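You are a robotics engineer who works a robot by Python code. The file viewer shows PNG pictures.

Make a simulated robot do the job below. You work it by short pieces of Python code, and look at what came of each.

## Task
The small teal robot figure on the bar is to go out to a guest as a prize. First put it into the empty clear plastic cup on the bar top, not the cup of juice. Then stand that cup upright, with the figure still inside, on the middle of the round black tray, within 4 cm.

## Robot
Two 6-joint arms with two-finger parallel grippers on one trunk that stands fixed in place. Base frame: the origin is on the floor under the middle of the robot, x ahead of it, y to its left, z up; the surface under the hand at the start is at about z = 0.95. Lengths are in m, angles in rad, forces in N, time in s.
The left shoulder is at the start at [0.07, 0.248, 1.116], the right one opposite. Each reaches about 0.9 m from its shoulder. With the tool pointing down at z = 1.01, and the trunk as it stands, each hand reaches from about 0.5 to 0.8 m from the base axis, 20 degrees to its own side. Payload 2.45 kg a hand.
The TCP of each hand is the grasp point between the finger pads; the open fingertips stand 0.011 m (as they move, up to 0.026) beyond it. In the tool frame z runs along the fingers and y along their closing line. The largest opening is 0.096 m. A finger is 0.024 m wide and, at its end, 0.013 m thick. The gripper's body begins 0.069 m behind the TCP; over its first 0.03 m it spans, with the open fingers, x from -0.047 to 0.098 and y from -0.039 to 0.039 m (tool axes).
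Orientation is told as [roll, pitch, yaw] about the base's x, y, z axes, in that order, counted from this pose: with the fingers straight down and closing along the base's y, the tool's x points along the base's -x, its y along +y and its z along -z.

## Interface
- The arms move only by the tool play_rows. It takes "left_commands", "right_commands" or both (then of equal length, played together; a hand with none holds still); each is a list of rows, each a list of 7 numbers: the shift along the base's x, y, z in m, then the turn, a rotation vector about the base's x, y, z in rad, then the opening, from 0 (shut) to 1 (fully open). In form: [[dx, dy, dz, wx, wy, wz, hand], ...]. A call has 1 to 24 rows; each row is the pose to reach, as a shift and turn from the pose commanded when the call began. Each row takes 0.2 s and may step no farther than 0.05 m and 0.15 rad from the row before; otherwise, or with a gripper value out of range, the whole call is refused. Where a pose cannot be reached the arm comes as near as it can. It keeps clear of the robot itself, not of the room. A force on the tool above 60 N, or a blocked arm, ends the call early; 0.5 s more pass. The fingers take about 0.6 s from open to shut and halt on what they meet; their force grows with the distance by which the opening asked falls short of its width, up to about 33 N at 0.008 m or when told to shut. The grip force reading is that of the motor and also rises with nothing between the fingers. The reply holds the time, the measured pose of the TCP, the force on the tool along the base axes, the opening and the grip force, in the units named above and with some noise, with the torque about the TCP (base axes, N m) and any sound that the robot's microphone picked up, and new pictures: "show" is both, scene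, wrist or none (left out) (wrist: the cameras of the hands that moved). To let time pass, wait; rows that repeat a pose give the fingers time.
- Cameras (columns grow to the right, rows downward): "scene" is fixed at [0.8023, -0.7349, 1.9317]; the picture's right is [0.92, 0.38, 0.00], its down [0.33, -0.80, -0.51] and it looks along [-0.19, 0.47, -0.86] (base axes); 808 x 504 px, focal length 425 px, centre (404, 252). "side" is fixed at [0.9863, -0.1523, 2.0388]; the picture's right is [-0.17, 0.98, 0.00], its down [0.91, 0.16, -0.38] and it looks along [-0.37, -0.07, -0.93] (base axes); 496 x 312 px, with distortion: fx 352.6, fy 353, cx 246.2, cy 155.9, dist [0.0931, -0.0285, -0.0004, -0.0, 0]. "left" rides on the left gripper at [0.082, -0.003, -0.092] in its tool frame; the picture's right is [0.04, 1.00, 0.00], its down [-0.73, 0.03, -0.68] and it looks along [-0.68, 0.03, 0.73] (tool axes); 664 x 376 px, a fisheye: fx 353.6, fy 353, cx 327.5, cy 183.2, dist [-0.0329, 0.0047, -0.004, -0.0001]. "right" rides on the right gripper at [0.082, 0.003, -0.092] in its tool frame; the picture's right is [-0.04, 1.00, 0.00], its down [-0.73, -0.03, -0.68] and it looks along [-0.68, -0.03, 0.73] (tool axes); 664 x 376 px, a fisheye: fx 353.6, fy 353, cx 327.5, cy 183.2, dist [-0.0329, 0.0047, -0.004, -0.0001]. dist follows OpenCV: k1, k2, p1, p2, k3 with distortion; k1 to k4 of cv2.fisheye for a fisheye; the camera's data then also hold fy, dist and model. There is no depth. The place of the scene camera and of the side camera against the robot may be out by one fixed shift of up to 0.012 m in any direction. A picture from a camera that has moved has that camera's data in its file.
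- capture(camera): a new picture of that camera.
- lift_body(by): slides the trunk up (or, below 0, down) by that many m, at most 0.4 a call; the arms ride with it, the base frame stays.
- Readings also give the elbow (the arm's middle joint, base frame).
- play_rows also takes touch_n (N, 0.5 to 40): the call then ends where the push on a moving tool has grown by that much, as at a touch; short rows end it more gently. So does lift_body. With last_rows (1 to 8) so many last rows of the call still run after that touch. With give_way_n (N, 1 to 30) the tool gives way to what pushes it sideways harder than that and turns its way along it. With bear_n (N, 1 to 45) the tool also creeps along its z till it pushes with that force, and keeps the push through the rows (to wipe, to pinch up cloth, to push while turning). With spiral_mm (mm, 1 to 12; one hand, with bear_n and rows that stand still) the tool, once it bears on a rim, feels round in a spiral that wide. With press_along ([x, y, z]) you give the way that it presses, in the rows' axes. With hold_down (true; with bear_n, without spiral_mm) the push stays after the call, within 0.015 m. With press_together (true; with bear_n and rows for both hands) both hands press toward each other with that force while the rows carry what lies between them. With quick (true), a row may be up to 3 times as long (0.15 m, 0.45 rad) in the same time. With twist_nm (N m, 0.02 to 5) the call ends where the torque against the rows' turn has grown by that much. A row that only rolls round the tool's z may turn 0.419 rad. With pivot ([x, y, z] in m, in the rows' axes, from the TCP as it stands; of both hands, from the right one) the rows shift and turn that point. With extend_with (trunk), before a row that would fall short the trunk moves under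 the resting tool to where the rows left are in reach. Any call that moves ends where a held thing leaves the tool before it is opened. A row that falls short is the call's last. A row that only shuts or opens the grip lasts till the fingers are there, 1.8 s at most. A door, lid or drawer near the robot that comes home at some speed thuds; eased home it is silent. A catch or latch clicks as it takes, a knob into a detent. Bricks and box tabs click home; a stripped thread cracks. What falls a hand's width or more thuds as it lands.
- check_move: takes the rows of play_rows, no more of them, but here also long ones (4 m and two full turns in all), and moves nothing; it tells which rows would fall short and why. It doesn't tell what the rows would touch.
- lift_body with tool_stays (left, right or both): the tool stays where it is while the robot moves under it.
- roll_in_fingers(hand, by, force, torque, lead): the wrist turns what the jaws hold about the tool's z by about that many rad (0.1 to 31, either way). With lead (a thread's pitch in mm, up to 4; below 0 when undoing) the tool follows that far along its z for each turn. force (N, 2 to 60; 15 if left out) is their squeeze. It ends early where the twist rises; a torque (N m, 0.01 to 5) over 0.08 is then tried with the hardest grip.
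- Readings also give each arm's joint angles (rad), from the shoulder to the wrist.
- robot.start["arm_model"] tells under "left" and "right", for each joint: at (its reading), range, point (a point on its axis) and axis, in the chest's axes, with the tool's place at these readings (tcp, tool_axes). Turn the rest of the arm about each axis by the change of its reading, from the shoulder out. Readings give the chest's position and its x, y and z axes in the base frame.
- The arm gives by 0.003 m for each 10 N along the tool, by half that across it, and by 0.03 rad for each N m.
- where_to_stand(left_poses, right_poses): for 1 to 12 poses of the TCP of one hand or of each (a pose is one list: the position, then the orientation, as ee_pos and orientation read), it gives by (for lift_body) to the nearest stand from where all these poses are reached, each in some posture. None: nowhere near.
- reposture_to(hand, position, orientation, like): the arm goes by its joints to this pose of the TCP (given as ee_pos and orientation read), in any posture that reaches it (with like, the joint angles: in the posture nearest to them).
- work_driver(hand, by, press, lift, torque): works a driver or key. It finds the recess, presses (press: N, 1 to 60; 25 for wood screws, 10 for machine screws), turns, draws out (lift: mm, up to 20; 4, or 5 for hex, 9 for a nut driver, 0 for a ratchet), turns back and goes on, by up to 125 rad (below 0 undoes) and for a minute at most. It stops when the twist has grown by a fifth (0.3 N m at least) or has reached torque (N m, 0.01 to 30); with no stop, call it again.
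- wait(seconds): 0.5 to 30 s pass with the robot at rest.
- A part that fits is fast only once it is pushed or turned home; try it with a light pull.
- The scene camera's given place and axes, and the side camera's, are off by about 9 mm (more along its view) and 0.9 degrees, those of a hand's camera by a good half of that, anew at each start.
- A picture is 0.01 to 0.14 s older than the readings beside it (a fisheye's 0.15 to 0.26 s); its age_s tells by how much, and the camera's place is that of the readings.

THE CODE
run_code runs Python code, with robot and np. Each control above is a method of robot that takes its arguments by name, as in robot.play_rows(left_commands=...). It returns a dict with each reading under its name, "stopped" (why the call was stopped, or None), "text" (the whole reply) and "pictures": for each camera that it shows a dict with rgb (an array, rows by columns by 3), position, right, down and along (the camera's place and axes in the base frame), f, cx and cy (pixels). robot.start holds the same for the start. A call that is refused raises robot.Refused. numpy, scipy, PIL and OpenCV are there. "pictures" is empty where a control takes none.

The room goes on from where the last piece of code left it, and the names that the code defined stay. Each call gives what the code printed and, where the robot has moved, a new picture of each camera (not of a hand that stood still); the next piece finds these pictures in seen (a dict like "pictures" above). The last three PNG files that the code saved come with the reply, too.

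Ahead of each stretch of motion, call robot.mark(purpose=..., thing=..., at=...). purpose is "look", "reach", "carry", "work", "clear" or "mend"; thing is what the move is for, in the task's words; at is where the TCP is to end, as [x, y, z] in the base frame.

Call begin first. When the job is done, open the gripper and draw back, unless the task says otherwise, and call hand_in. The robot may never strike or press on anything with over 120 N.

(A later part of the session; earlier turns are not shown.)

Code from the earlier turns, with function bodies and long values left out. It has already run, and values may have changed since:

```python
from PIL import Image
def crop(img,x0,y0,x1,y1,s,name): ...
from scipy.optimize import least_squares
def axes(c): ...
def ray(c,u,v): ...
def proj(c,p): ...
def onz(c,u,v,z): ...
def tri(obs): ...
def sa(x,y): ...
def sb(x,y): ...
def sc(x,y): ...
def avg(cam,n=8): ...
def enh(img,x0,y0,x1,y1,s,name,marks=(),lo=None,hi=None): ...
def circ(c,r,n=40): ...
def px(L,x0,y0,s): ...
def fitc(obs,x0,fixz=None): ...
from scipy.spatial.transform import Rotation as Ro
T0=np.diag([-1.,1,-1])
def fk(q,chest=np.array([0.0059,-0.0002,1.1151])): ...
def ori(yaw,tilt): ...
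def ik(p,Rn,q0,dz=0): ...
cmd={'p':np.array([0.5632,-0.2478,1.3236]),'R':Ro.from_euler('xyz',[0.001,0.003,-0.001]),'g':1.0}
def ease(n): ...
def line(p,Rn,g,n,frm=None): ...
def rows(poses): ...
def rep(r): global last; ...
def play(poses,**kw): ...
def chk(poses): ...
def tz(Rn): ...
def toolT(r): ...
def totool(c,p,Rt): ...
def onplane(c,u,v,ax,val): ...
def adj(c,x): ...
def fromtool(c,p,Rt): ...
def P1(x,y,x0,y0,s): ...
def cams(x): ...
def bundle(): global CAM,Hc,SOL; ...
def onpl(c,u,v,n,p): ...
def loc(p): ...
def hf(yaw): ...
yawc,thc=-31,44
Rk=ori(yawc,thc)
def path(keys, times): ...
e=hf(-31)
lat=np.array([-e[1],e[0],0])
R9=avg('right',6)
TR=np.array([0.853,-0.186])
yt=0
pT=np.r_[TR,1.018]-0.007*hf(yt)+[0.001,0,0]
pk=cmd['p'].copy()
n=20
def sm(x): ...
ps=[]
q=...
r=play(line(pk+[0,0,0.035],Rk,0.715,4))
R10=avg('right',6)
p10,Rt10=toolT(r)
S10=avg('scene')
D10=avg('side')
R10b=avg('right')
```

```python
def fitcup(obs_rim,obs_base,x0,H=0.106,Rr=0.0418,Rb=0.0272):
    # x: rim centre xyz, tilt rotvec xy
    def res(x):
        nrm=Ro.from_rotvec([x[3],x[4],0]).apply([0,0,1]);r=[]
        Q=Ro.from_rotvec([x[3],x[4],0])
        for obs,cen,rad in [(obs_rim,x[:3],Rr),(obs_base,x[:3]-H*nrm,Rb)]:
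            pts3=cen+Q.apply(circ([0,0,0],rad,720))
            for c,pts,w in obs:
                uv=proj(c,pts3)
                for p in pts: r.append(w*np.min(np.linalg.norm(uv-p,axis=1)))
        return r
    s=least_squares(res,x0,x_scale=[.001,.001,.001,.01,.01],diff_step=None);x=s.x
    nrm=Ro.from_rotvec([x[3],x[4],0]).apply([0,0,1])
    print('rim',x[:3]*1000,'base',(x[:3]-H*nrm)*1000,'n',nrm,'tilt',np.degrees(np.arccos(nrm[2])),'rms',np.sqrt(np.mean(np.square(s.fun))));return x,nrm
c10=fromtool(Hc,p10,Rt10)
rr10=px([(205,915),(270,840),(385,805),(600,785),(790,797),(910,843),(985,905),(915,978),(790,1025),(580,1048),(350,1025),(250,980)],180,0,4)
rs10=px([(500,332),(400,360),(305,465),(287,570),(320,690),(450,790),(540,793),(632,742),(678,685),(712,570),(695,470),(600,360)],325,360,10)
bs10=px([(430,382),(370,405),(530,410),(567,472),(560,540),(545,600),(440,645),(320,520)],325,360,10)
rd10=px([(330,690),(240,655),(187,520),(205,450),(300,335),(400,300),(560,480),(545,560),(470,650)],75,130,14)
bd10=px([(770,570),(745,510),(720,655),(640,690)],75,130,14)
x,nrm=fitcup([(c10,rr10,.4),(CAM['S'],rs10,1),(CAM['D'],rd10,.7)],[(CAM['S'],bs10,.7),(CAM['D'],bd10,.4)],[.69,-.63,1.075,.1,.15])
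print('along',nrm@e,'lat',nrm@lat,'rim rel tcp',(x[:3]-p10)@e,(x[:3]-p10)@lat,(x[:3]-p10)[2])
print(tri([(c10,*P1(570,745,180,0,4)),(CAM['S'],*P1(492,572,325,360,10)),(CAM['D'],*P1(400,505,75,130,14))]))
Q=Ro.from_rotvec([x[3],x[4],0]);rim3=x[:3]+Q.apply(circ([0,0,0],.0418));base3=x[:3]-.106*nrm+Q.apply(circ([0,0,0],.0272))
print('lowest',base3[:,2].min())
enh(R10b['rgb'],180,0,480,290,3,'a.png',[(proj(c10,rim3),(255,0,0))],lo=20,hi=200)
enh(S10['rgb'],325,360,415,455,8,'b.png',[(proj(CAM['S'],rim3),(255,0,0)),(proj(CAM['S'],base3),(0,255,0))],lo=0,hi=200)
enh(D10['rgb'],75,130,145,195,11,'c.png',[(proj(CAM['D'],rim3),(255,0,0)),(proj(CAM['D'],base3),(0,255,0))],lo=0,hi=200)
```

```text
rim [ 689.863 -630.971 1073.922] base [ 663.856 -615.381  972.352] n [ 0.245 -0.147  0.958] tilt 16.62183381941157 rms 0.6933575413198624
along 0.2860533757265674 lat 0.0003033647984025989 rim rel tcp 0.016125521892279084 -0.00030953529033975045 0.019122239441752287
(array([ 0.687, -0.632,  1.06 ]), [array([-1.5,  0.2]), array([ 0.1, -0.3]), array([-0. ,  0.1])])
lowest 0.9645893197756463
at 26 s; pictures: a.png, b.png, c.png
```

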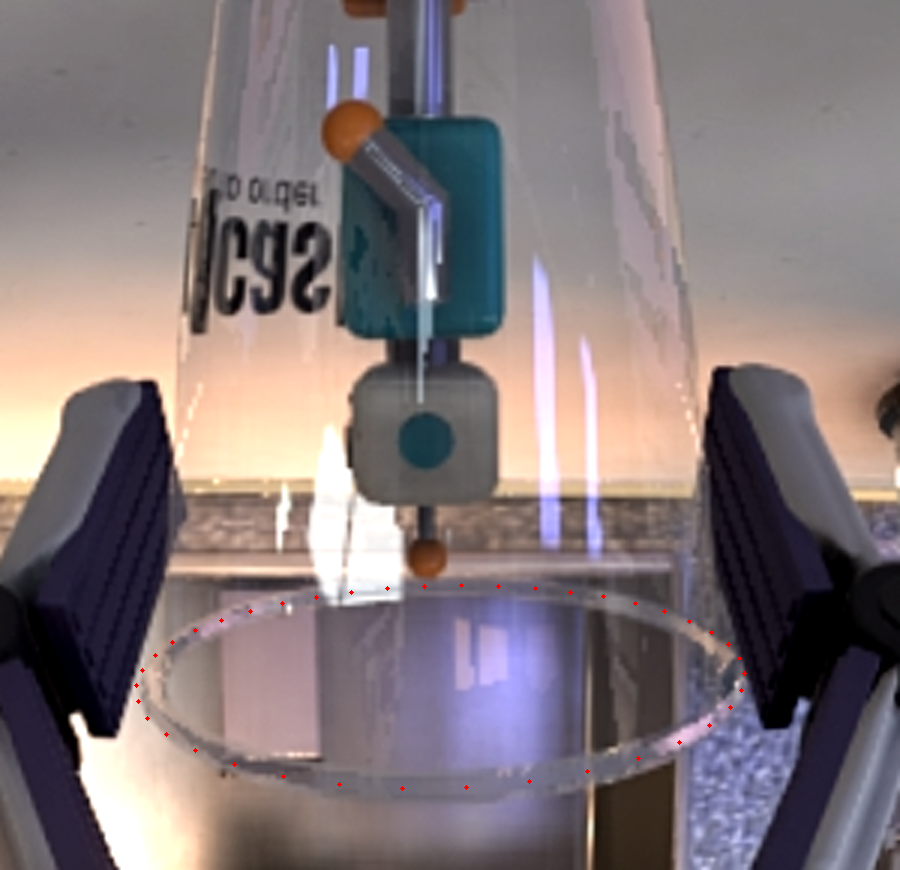

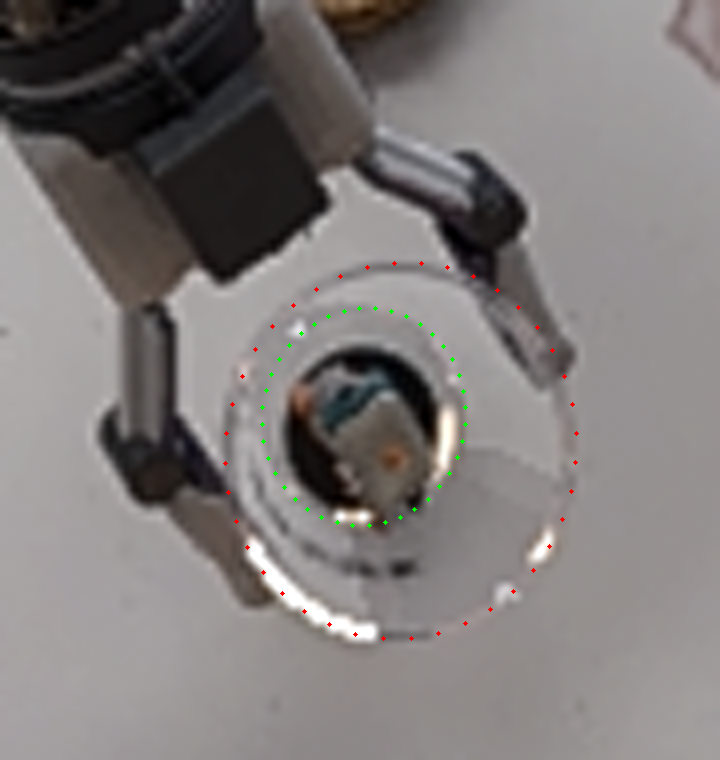

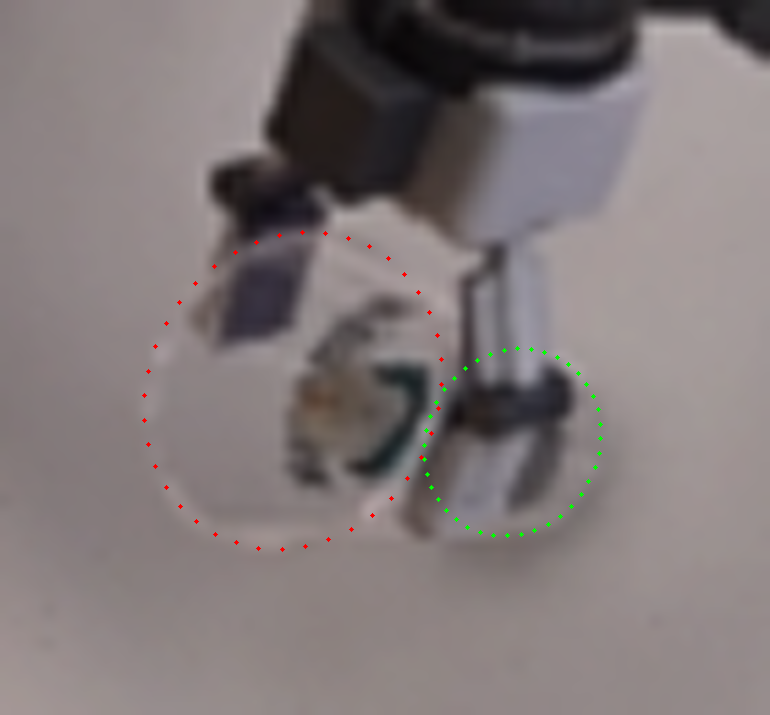

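```python
th2=44+16.6
rel=x[:3]-p10;ax_=rel@nrm;rad_=rel@e*nrm[2]-rel[2]*(nrm@e);print(ax_,rad_)
zT=0.955+0.106-ax_
pk2=cmd['p'].copy()
def plan(yt,n=20,show=True):
    pT=np.r_[TR,zT+0.016]-rad_*hf(yt)+[0.001,0,0]
    ps=[];q=np.array(last['right_joint angles']);Qs=[]
    for i in range(1,n+1):
        s=sm((i-1.5)/(n-2.5));u=sm(i/9)
        zh=1.093
        z=pk2[2]+(zh-pk2[2])*sm(i/5)-(zh-pT[2])*sm((i-15)/5)
        p=pk2+(pT-pk2)*s;p[2]=z
        Rn=ori(yawc+(yt-yawc)*s,44+(th2-44)*u);ps.append((p,Rn,0.715))
        q,er=ik(p,Rn,q,0.03);Qs.append(q)
        Qn=Rn*Rk.inv();b=p+Qn.apply(base3-p10)
        if show: print(p,q,round(er,4),'d',round(np.hypot(*(b.mean(0)[:2]-TR)),3),'low',round(b[:,2].min(),3))
    Qs=np.array(Qs);print(yt,'end',Qs[-1],'maxstep',np.abs(np.diff(Qs,axis=0)).max(0),'q6',Qs[:,5].max(),'q5',Qs[:,4].min())
    return ps
for yt in [-10,-15,-20,-25,-31]: plan(yt,show=False)
ps=plan(-20);chk(ps)
```

```text
0.02293585667431753 0.00998171383776867
-10 end [ 2.136 -0.186  0.     1.202 -1.909 -0.251  2.174] maxstep [0.034 0.089 0.    0.059 0.207 0.03  0.249] q6 -0.2381680437775084 q5 -2.432688913496227
-15 end [ 2.121 -0.213  0.     1.164 -1.663 -0.325  1.997] maxstep [0.036 0.092 0.    0.064 0.199 0.026 0.246] q6 -0.307417028631808 q5 -2.3701964852005406
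-20 end [ 2.101 -0.238  0.     1.113 -1.486 -0.41   1.883] maxstep [0.038 0.094 0.    0.07  0.196 0.025 0.243] q6 -0.3729804052131229 q5 -2.3250229465369836
-25 end [ 2.074 -0.259  0.     1.049 -1.352 -0.505  1.804] maxstep [0.041 0.097 0.    0.077 0.192 0.028 0.24 ] q6 -0.39297819545790064 q5 -2.2835587902353067
-31 end [ 2.032 -0.279  0.     0.951 -1.231 -0.63   1.736] maxstep [0.046 0.1   0.    0.089 0.188 0.034 0.236] q6 -0.39380629528562827 q5 -2.2342019507237225
[ 0.678 -0.623  1.057] [ 2.443  0.701  0.     1.383 -1.409 -0.394  1.043] 0.0 d 0.469 low 0.967
[ 0.678 -0.622  1.067] [ 2.465  0.702  0.     1.401 -1.48  -0.394  1.106] 0.0 d 0.468 low 0.977
[ 0.681 -0.614  1.079] [ 2.487  0.69   0.     1.432 -1.597 -0.392  1.227] 0.0 d 0.46 low 0.99
[ 0.687 -0.598  1.089] [ 2.5    0.662  0.     1.473 -1.756 -0.39   1.406] 0.0 d 0.444 low 1.001
[ 0.695 -0.577  1.093] [ 2.495  0.62   0.     1.519 -1.952 -0.395  1.638] 0.0 d 0.422 low 1.006
[ 0.705 -0.55   1.093] [ 2.477  0.561  0.     1.561 -2.14  -0.412  1.881] 0.0 d 0.394 low 1.007
[ 0.717 -0.52   1.093] [ 2.452  0.486  0.     1.589 -2.268 -0.437  2.079] 0.0 d 0.361 low 1.009
[ 0.73  -0.486  1.093] [ 2.425  0.399  0.     1.601 -2.325 -0.454  2.216] 0.0 d 0.325 low 1.01
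[ 0.743 -0.449  1.093] [ 2.398  0.305  0.     1.592 -2.309 -0.453  2.287] 0.0 d 0.287 low 1.01
[ 0.758 -0.412  1.093] [ 2.372  0.211  0.     1.565 -2.245 -0.435  2.307] 0.0 d 0.246 low 1.01
[ 0.772 -0.374  1.093] [ 2.346  0.12   0.     1.526 -2.156 -0.415  2.297] 0.0 d 0.206 low 1.01
[ 0.786 -0.337  1.093] [ 2.319  0.037  0.     1.475 -2.044 -0.396  2.253] 0.0 d 0.166 low 1.01
[ 0.799 -0.302  1.093] [ 2.291 -0.036  0.     1.415 -1.91  -0.38   2.176] 0.0 d 0.129 low 1.01
[ 0.812 -0.27   1.093] [ 2.262 -0.098  0.     1.347 -1.764 -0.373  2.075] 0.0 d 0.094 low 1.01
[ 0.822 -0.241  1.093] [ 2.233 -0.149  0.     1.278 -1.621 -0.374  1.965] 0.0 d 0.063 low 1.01
[ 0.832 -0.217  1.089] [ 2.2   -0.187  0.     1.213 -1.515 -0.383  1.882] 0.0 d 0.037 low 1.006
[ 0.839 -0.199  1.079] [ 2.162 -0.215  0.     1.16  -1.463 -0.395  1.845] 0.0 d 0.017 low 0.996
[ 0.843 -0.187  1.068] [ 2.128 -0.232  0.     1.125 -1.451 -0.405  1.843] 0.0 d 0.005 low 0.985
[ 0.845 -0.183  1.058] [ 2.107 -0.238  0.     1.112 -1.47  -0.41   1.865] 0.0 d 0.001 low 0.975
[ 0.845 -0.183  1.054] [ 2.101 -0.238  0.     1.113 -1.486 -0.41   1.883] 0.0 d 0.001 low 0.971
-20 end [ 2.101 -0.238  0.     1.113 -1.486 -0.41   1.883] maxstep [0.038 0.094 0.    0.07  0.196 0.025 0.243] q6 -0.3729804052131229 q5 -2.3250229465369836
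every row is in reach
at 26 s; pictures: scene, side
```

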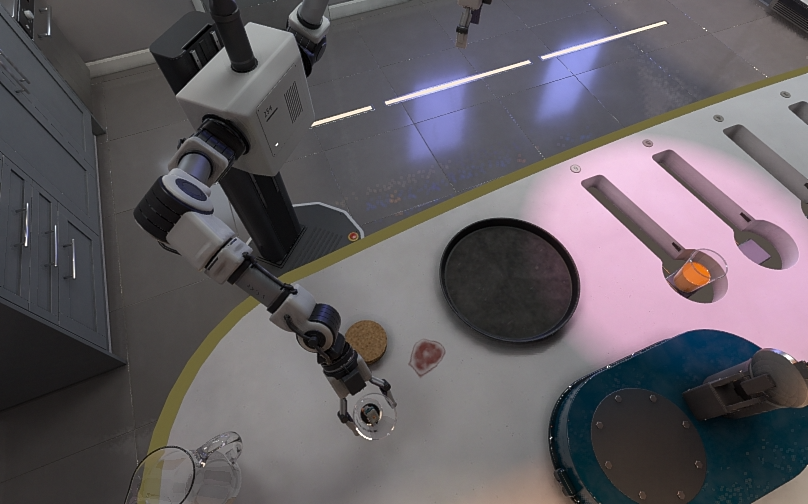

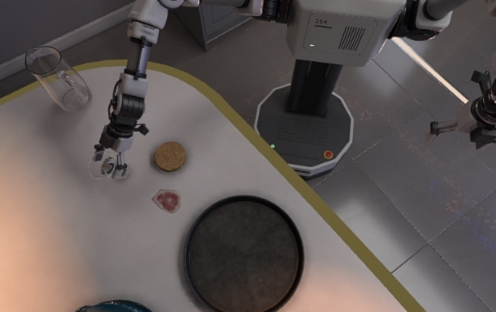

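```python
yt=-22;n=20
pT=np.r_[TR,zT+0.020]-rad_*hf(yt)+[0.001,0,0]
ps=[];q=np.array(last['right_joint angles']);Qs=[]
for i in range(1,n+1):
    s=sm((i-1.5)/(n-2.0));u=sm(i/13);zh=1.096
    p=pk2+(pT-pk2)*s;p[2]=pk2[2]+(zh-pk2[2])*sm(i/5)-(zh-pT[2])*sm((i-15)/5)
    Rn=ori(yawc+(yt-yawc)*s,44+(th2-44)*u);ps.append((p,Rn,0.715))
    q,er=ik(p,Rn,q,0.03);Qs.append(q)
Qs=np.array(Qs);print(np.abs(np.diff(Qs,axis=0)).max(0),Qs[:,5].max(),Qs[:,4].min());chk(ps)
RT=ps[-1][1]
robot.mark(purpose='carry',thing='clear plastic cup with the figure',at=[float(pT[0]),float(pT[1]),float(zT)])
r=play(ps);print(r['text'][:120])
R11=avg('right',6);p11,Rt11=toolT(r);S11=avg('scene');D11=avg('side')
Image.fromarray(np.hstack([R10b['rgb'][:,180:480],R11['rgb'][:,180:480]])).resize((1500,940),Image.BICUBIC).save('a.png')
enh(S11['rgb'],460,215,560,315,9,'b.png',lo=0,hi=160)
enh(D11['rgb'],205,215,290,295,11,'c.png',lo=0,hi=160)
```

```text
[0.04  0.091 0.    0.07  0.145 0.015 0.202] -0.38440756592434205 -2.0989487984368163
every row is in reach
t 31.3 stopped None pos [0.8452, -0.1799, 1.0597] ori [ -0.172 -60.676 -21.772] F [-0.2, -0.2, -0.9] w 0.071 gf 7.9 q [2.115, -0.251, 0.0, 1.11, -1.428, -0.445, 1.852] chest [0.0058, 0.0014, 1.1458]
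cmd [ 0.845 -0.182  1.058] [ -0.  -60.6 -22. ]
time_s: 31.3
left_ee_pos: [0.5642, 0.2493, 1.2958]
left_orientation: [0.001, 0.002, 0.001]
left_wrist_force: [0.3, -0.7,
at 31 s; pictures: scene, right, side, a.png, b.png, c.png
```

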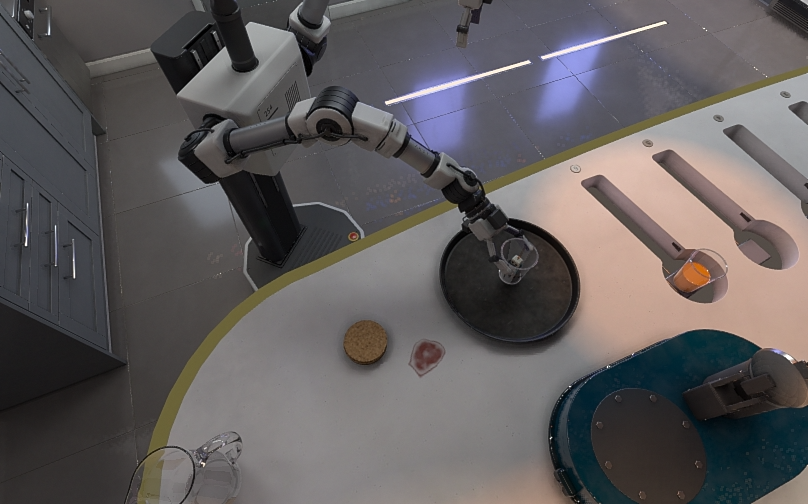

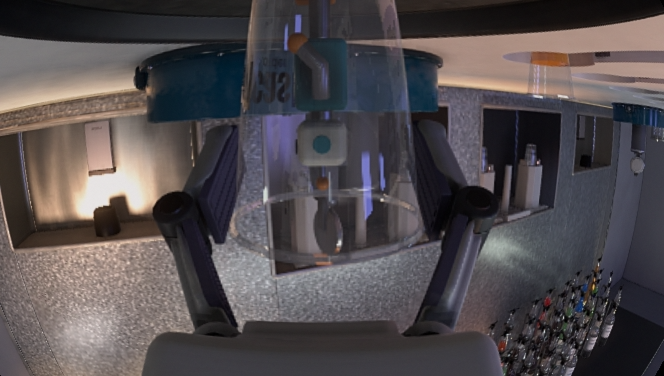

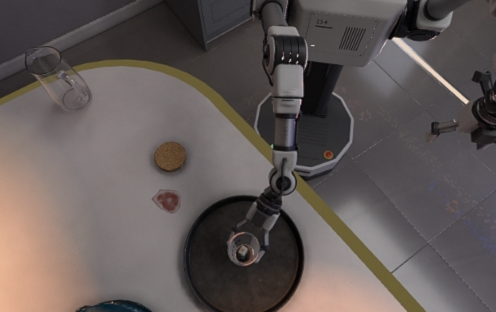

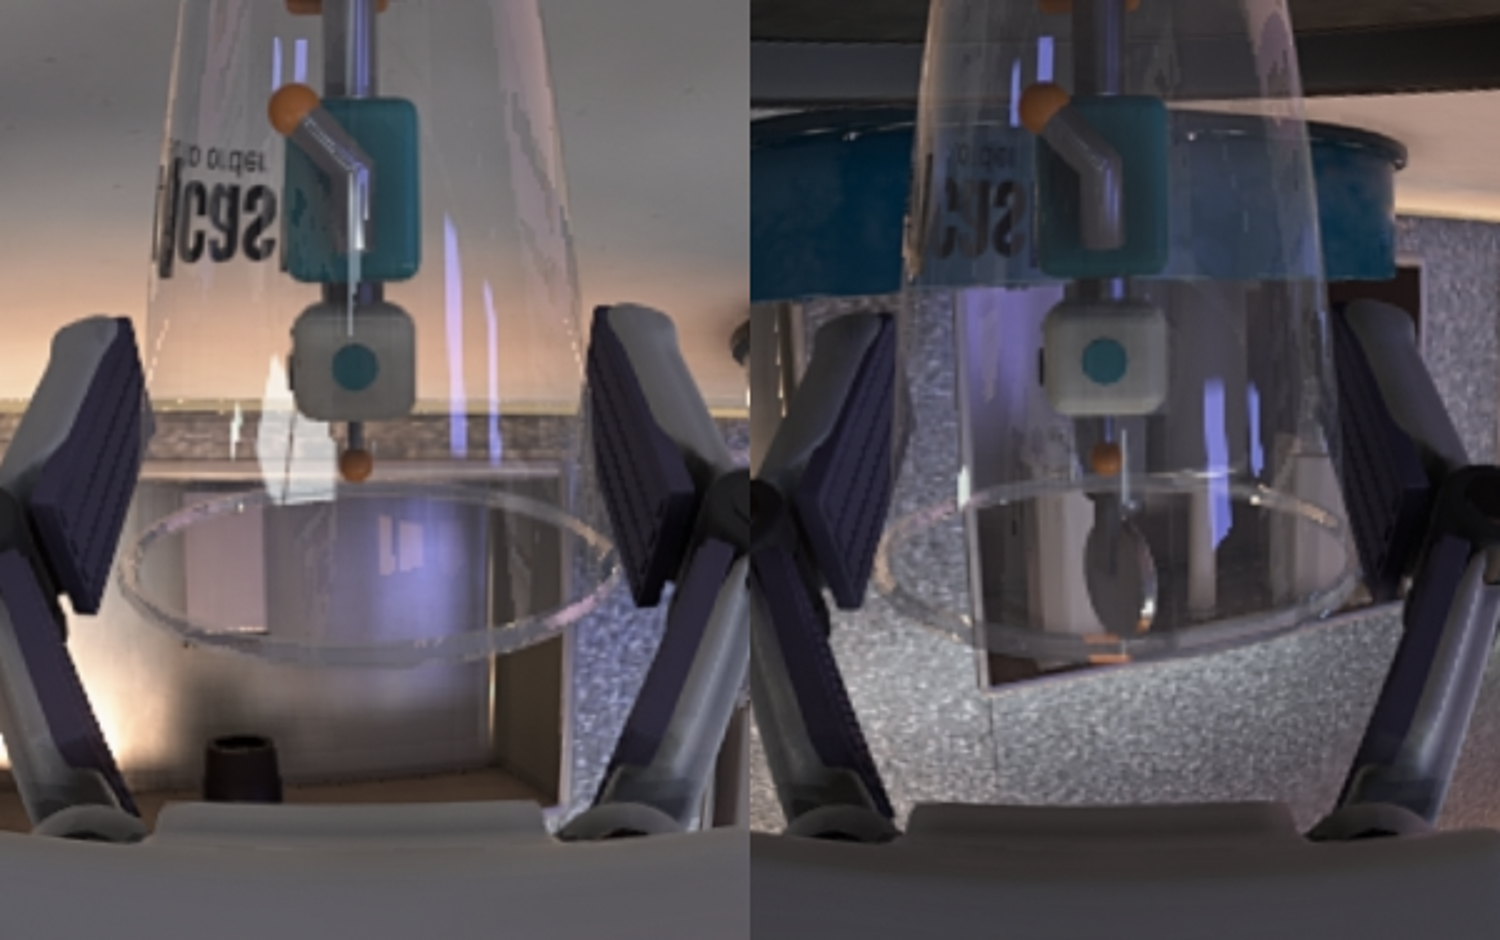

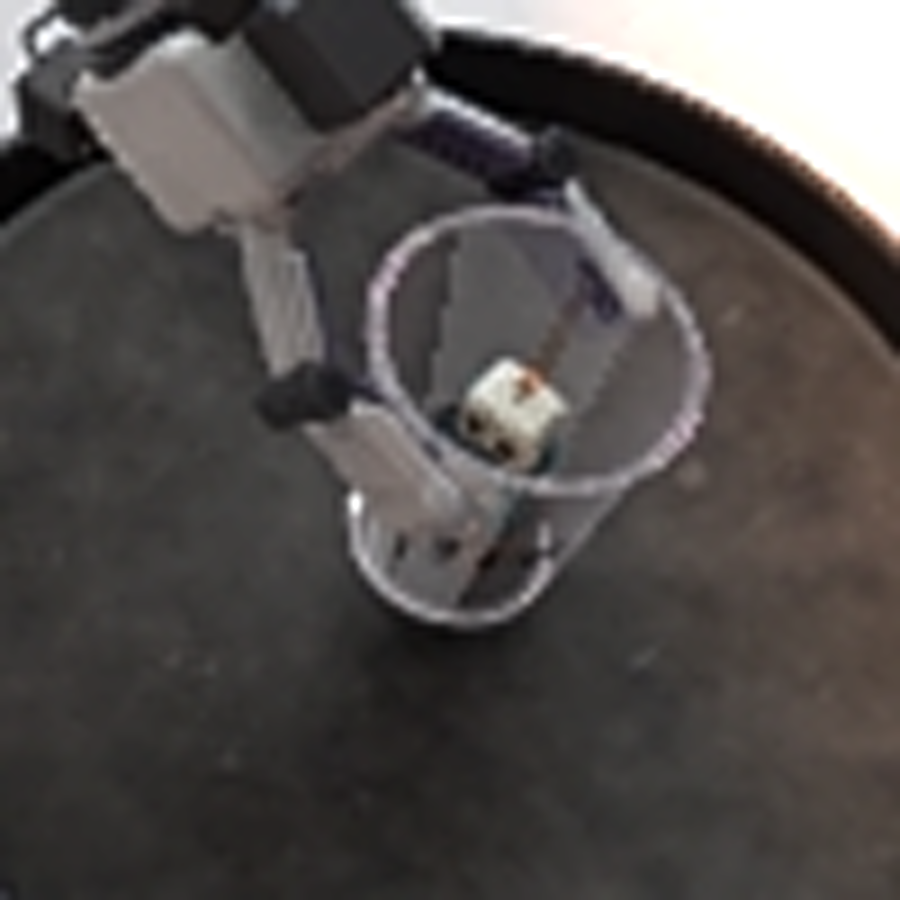

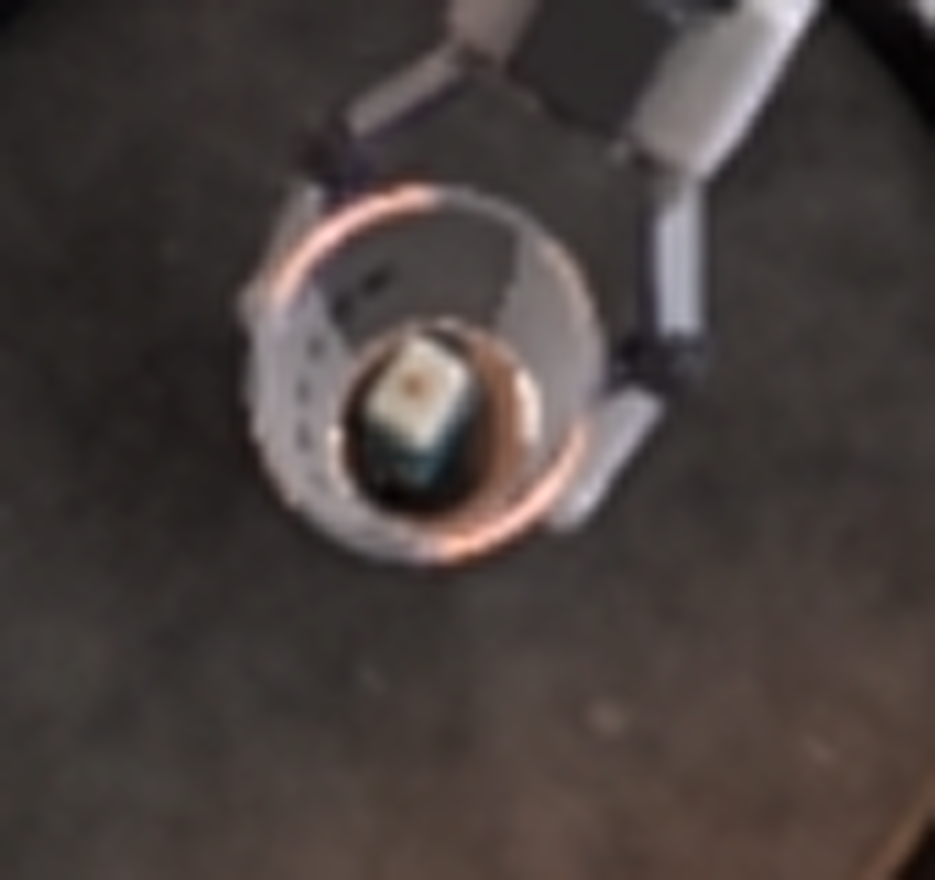

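```python
c11=fromtool(Hc,p11,Rt11)
rs11=px([(490,212),(410,245),(378,320),(400,400),(470,465),(570,488),(650,468),(700,400),(690,330),(570,225)],460,215,9)
bs11=px([(355,505),(368,565),(420,610),(480,620),(535,585),(548,550)],460,215,9)
rd11=px([(420,197),(335,228),(280,295),(262,400),(300,500),(380,548),(460,547),(540,498),(582,430),(590,320),(540,235)],205,215,11)
bd11=px([(335,440),(360,360),(445,322),(520,375),(530,420),(490,500)],205,215,11)
rr11=px([(885,560),(935,512),(1000,492),(1100,483),(1200,480),(1270,498),(1330,520),(1352,560),(1290,615),(1200,640),(1110,645),(980,632),(910,600)],180-300,0,2.5)
x2,n2=fitcup([(c11,rr11,.3),(CAM['S'],rs11,1),(CAM['D'],rd11,1)],[(CAM['S'],bs11,1),(CAM['D'],bd11,.7)],[.854,-.185,1.08,.01,.01])
print('along',n2@hf(yt))
```

```text
rim [ 854.715 -185.465 1081.502] base [ 854.159 -186.747  975.511] n [0.005 0.012 1.   ] tilt 0.7552332922446152 rms 0.7678189665894343
along 0.00033599767518374717
at 31 s; pictures: none, as the robot has not moved
```

```python
pa=cmd['p'].copy();off=p11-pa
ps=[(pa+[0,0,-d],RT,0.715) for d in [0.004,0.009,0.013,0.016,0.0185,0.0205,0.0225,0.0245]]
r=play(ps,touch_n=2.0)
R12=avg('right',6);p12,Rt12=toolT(r);S12=avg('scene');D12=avg('side')
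Image.fromarray(np.hstack([R11['rgb'][:,180:480],R12['rgb'][:,180:480]])).resize((1500,940),Image.BICUBIC).save('a.png')
enh(S12['rgb'],460,215,560,315,9,'b.png',lo=0,hi=160)
enh(D12['rgb'],205,215,290,295,11,'c.png',lo=0,hi=160)
```

```text
t 33.3 stopped stopped in row 7 (right hand): the force on the tool changed by as much as was asked; the commanded pose now lies on the row's line, as far along as the tool got pos [0.8437, -0.1819, 1.0403] ori [ -0.286 -60.619 -21.658] F [0.1, -0.7, 0.4] w 0.071 gf 8.5 q [2.086, -0.251, 0.0, 1.117, -1.506, -0.449, 1.934] chest [0.0058, 0.0015, 1.1457]
cmd [ 0.845 -0.182  1.034] [ -0.  -60.6 -22. ]
at 33 s; pictures: scene, right, side, a.png, b.png, c.png
```

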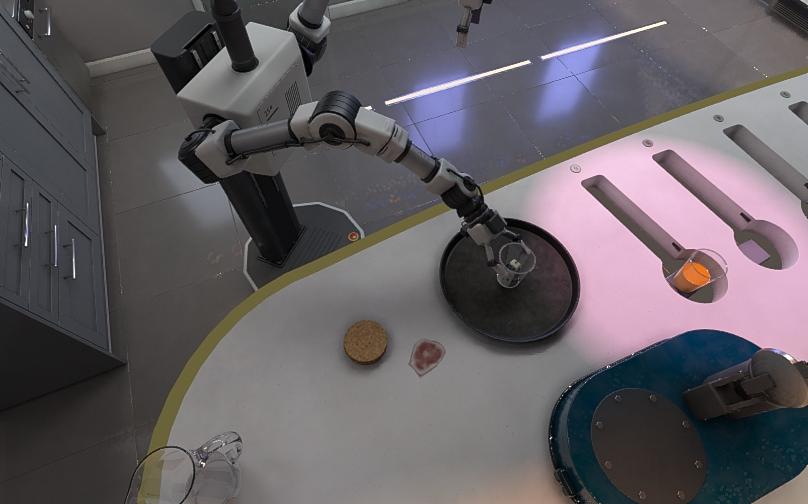

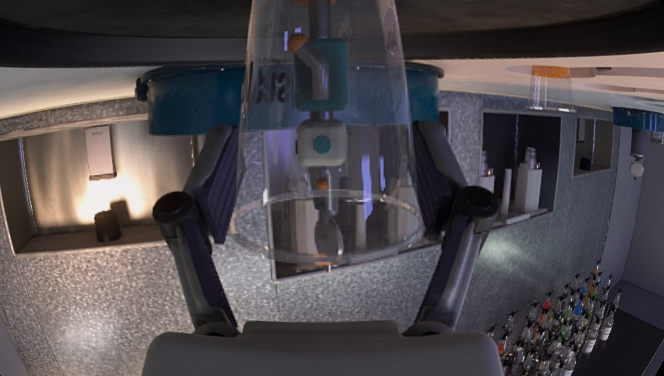

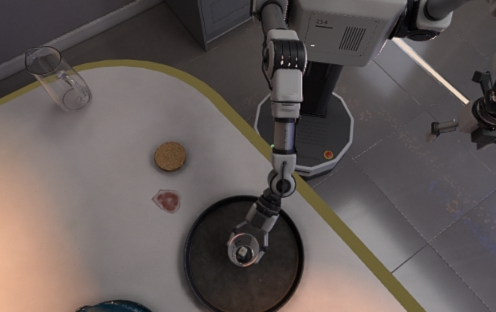

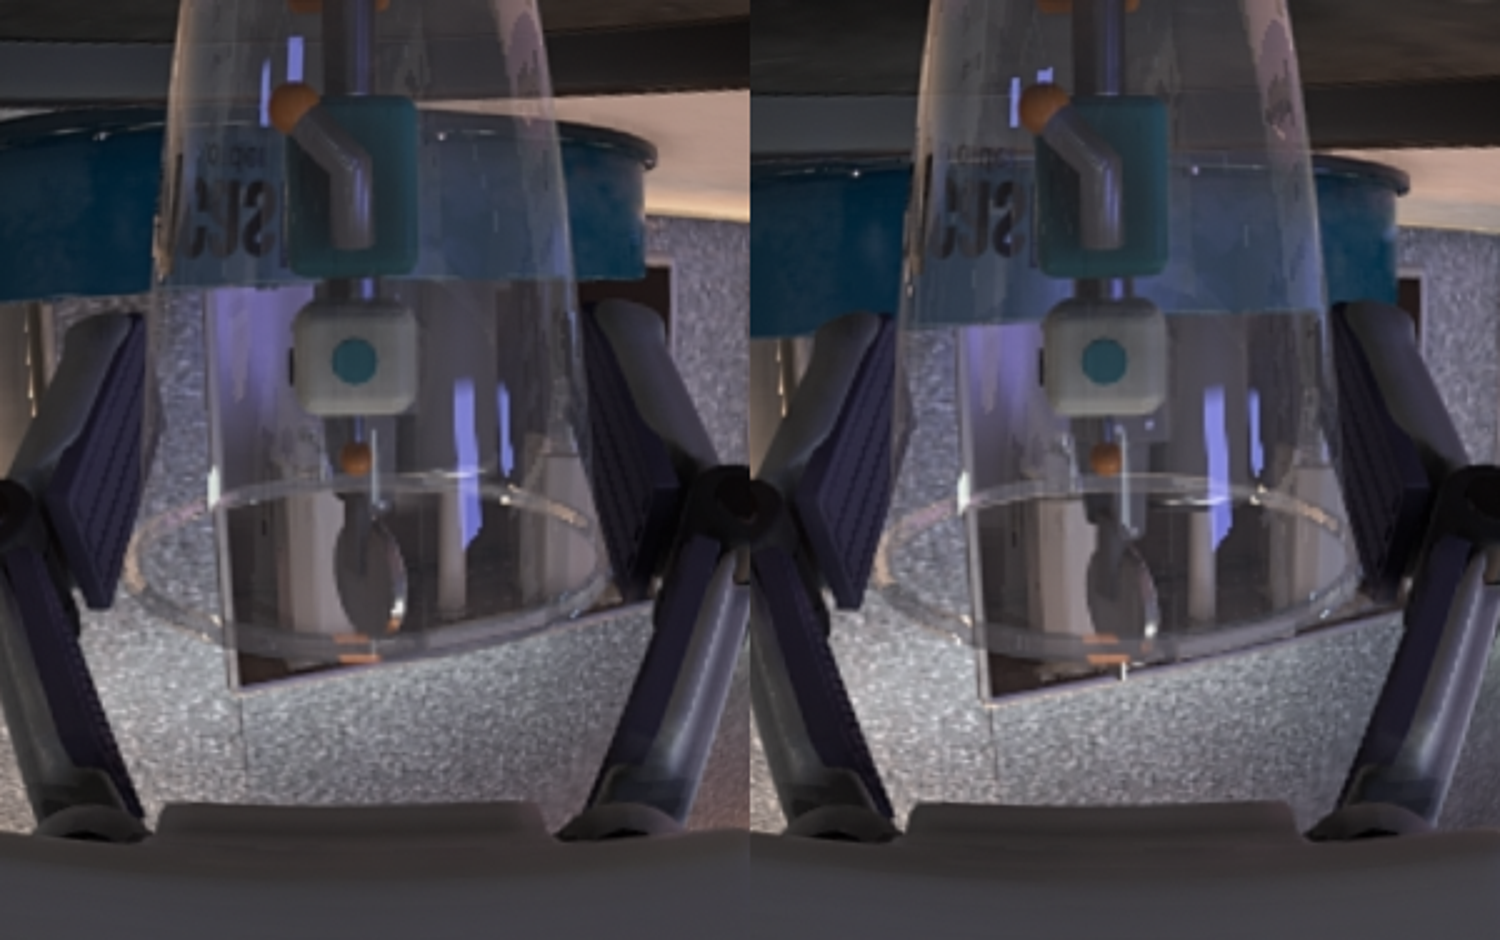

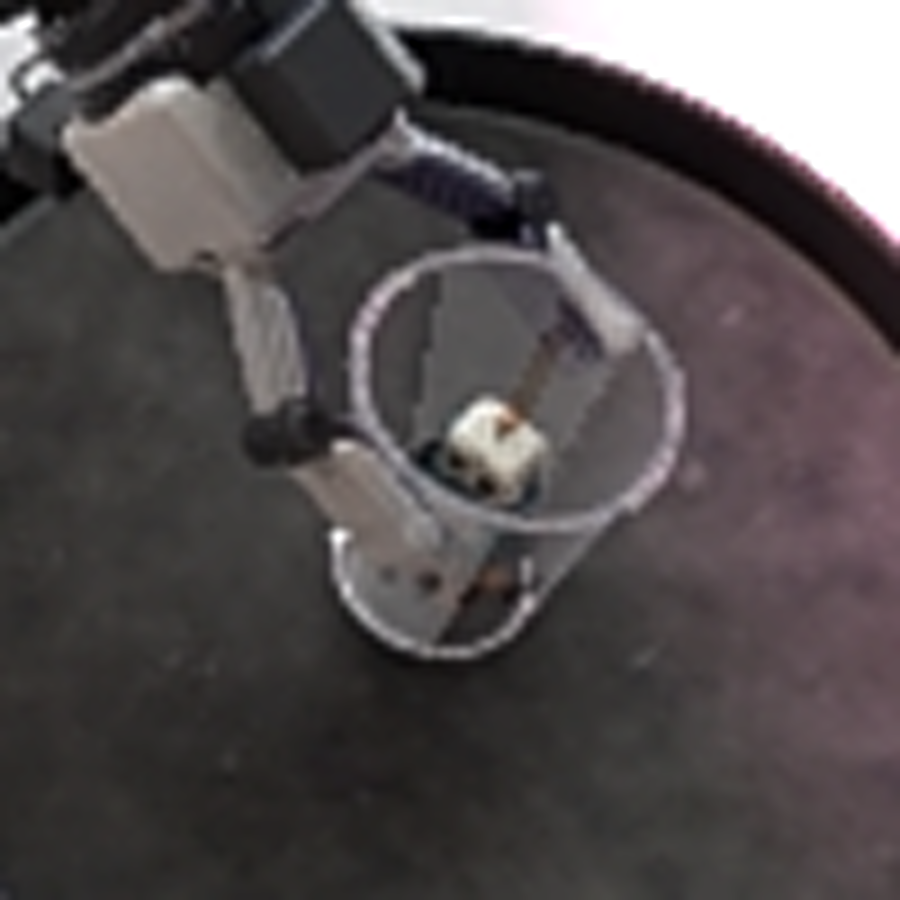

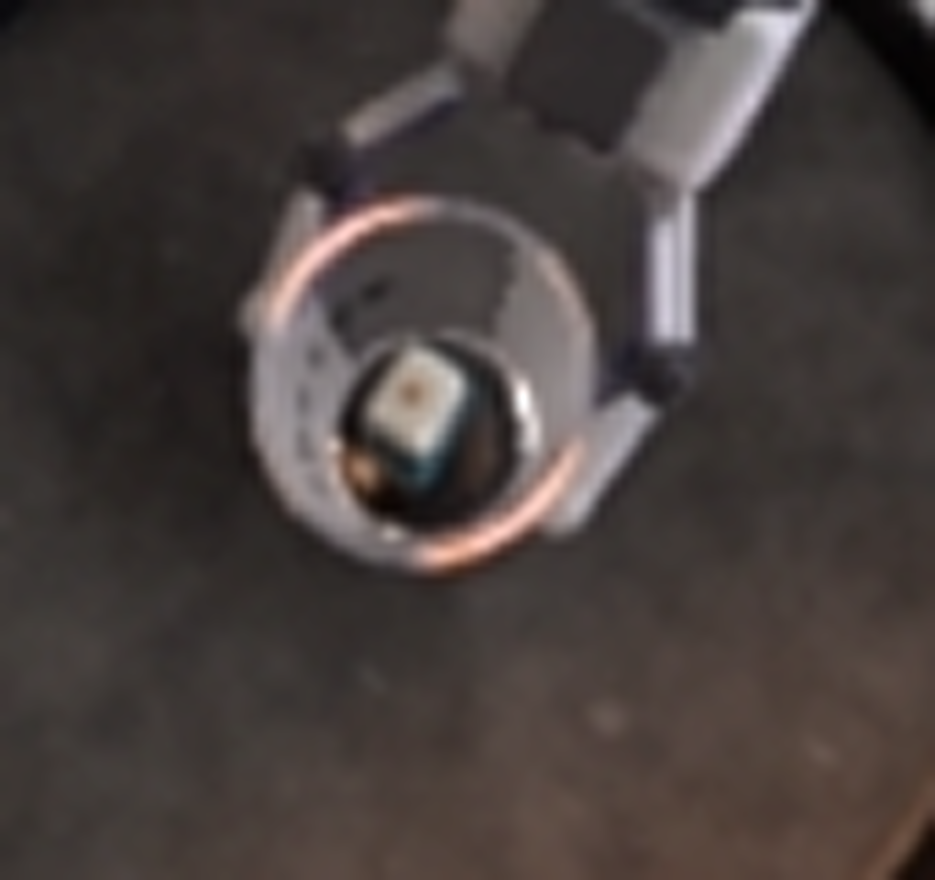

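```python
cmd['p']=np.array([pa[0],pa[1],1.0395]);pa2=cmd['p'].copy();bk=-tz(RT)
pe=pa2+0.12*bk+[0,0,0.05]
keys=[(0,pa2,yt,th2,1.0),(4,pa2+0.065*bk,yt,th2,1.0),(8,pe,-12,50,1.0)]
ps=[(pa2,RT,0.80),(pa2,RT,0.92),(pa2,RT,1.0)]+path(keys,np.arange(1,9))
q=np.array(last['right_joint angles'])
for p,Rn,g in ps:
    q,er=ik(p,Rn,q,0.03);print(p,q,round(er,4))
c_=robot.check_move(right_commands=rows(ps));print(c_['text'])
if 'every row is in reach' in c_['text']:
    robot.mark(purpose='clear',thing='clear plastic cup with the figure',at=pe.tolist())
    r=play(ps);print(r['text'][-300:])
    R13=avg('right',6);p13,Rt13=toolT(r);S13=avg('scene');D13=avg('side')
    enh(S13['rgb'],430,205,590,355,6,'a.png',lo=0,hi=160)
    enh(D13['rgb'],170,185,320,312,6,'b.png',lo=0,hi=160)
    enh(R13['rgb'],180,0,480,200,4,'c.png',lo=0,hi=180)
```

```text
[ 0.845 -0.182  1.04 ] [ 2.067 -0.247  0.     1.089 -1.481 -0.45   1.903] 0.0
[ 0.845 -0.182  1.04 ] [ 2.067 -0.247  0.     1.089 -1.481 -0.45   1.903] 0.0
[ 0.845 -0.182  1.04 ] [ 2.067 -0.247  0.     1.089 -1.481 -0.45   1.903] 0.0
[ 0.839 -0.18   1.042] [ 2.088 -0.256  0.     1.124 -1.5   -0.448  1.935] 0.0
[ 0.825 -0.174  1.05 ] [ 2.139 -0.278  0.     1.202 -1.535 -0.443  2.003] 0.0
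[ 0.807 -0.167  1.06 ] [ 2.199 -0.307  0.     1.288 -1.561 -0.435  2.069] 0.0
[ 0.792 -0.161  1.071] [ 2.255 -0.334  0.     1.356 -1.563 -0.425  2.105] 0.0
[ 0.779 -0.156  1.09 ] [ 2.325 -0.346  0.     1.41  -1.479 -0.37   2.024] 0.0
[ 0.764 -0.15   1.116] [ 2.411 -0.341  0.     1.449 -1.193 -0.284  1.703] 0.0
[ 0.752 -0.145  1.138] [ 2.476 -0.326  0.     1.458 -0.737 -0.254  1.201] 0.0
[ 0.748 -0.143  1.148] [ 2.501 -0.318  0.     1.454 -0.521 -0.265  0.961] 0.0
right hand would fall short: row 7, 8, 9, 10, 11 (row 7: the arm would meet the robot's body; short by 0.008 m and 0.0 rad; the last pose is in reach with the trunk moved by -0.15 m; with extend_with the robot looks for a place from which the rows are in reach)
at 33 s; pictures: scene, side
```

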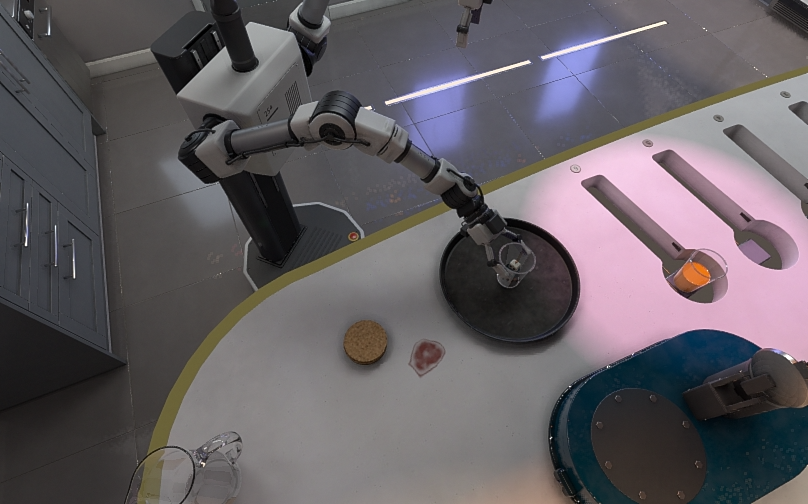

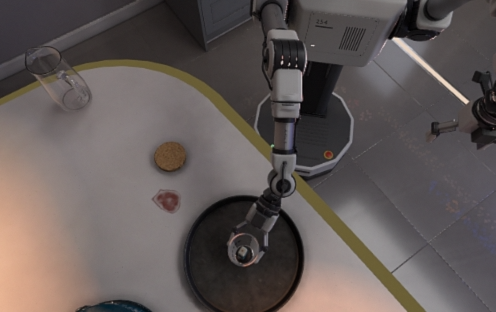

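```python
pe=np.array([0.765,-0.185,1.165])
keys=[(0,pa2,yt,th2,1.0),(3,pa2+0.036*bk+[0,0,0.008],yt,th2,1.0),(5,pa2+0.052*bk+[0,0,0.042],yt+1,55,1.0),(9,pe,-14,42,1.0)]
ps=[(pa2,RT,0.80),(pa2,RT,0.92),(pa2,RT,1.0)]+path(keys,np.arange(1,10))
q=np.array(last['right_joint angles']);cc=np.array([.853,-.1875])
for p,Rn,g in ps:
    q,er=ik(p,Rn,q,0.03);Rt=Rn.as_matrix()@T0
    pts=np.array([p+Rt@[a,b,c] for a in(-.012,.012) for b in(-.048,.048) for c in(.011,0,-.015,-.03)])
    d=np.hypot(*(pts[:,:2]-cc).T);dd=np.hypot(np.maximum(d-.044,0),np.maximum(pts[:,2]-1.064,0))
    print(p,q,round(er,4),'clear',round(dd.min(),4))
c_=robot.check_move(right_commands=rows(ps));print(c_['text'])
if 'every row is in reach' in c_['text']:
    robot.mark(purpose='clear',thing='clear plastic cup with the figure',at=pe.tolist())
    r=play(ps);print(r['text'][-300:])
    R13=avg('right',6);p13,Rt13=toolT(r);S13=avg('scene');D13=avg('side')
    enh(S13['rgb'],430,205,590,355,6,'a.png',lo=0,hi=160)
    enh(D13['rgb'],170,185,320,312,6,'b.png',lo=0,hi=160)
    enh(R13['rgb'],180,0,480,200,4,'c.png',lo=0,hi=180)
```

```text
[ 0.845 -0.182  1.04 ] [ 2.067 -0.247  0.     1.089 -1.481 -0.45   1.903] 0.0 clear 0.0024
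[ 0.845 -0.182  1.04 ] [ 2.067 -0.247  0.     1.089 -1.481 -0.45   1.903] 0.0 clear 0.0024
[ 0.845 -0.182  1.04 ] [ 2.067 -0.247  0.     1.089 -1.481 -0.45   1.903] 0.0 clear 0.0024
[ 0.839 -0.18   1.043] [ 2.09  -0.255  0.     1.123 -1.495 -0.447  1.931] 0.0 clear 0.0022
[ 0.827 -0.175  1.053] [ 2.138 -0.275  0.     1.191 -1.515 -0.442  1.977] 0.0 clear 0.0042
[ 0.816 -0.171  1.065] [ 2.187 -0.292  0.     1.246 -1.511 -0.435  1.996] 0.0 clear 0.0108
[ 0.809 -0.167  1.085] [ 2.237 -0.296  0.     1.254 -1.334 -0.412  1.823] 0.0 clear 0.0205
[ 0.803 -0.165  1.107] [ 2.286 -0.288  0.     1.241 -1.038 -0.404  1.518] 0.0 clear 0.0371
[ 0.793 -0.168  1.126] [ 2.339 -0.269  0.     1.25  -0.773 -0.406  1.228] 0.0 clear 0.0565
[ 0.78  -0.175  1.145] [ 2.393 -0.238  0.     1.26  -0.504 -0.435  0.914] 0.0 clear 0.0753
[ 0.769 -0.182  1.159] [ 2.431 -0.208  0.     1.26  -0.326 -0.486  0.691] 0.0 clear 0.091
[ 0.765 -0.185  1.165] [ 2.445 -0.195  0.     1.258 -0.267 -0.512  0.611] 0.0 clear 0.0976
every row is in reach
t 36.6 stopped None pos [0.7623, -0.1859, 1.1644] ori [ -0.229 -42.17  -13.636] F [0.0, -0.3, -0.4] w 0.096 gf 0.0 q [2.466, -0.197, 0.0, 1.292, -0.269, -0.492, 0.611] chest [0.0054, 0.0014, 1.1457]
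cmd [ 0.765 -0.185  1.165] [  0. -42. -14.]
92, -0.269, -0.492, 0.611]
right_elbow: [0.3269, -0.1744, 1.4134]
right joints allow a turn about the tool's z of: [2.269, -3.491]
trunk travel left (down, up): [-0.63, 0.21]
chest position: [0.0054, 0.0014, 1.1457]
chest axes: [[1.0, 0.0001, -0.0042], [-0.0001, 1.0, -0.0004], [0.0042, 0.0004, 1.0]]
at 37 s; pictures: scene, right, side, a.png, b.png, c.png
```

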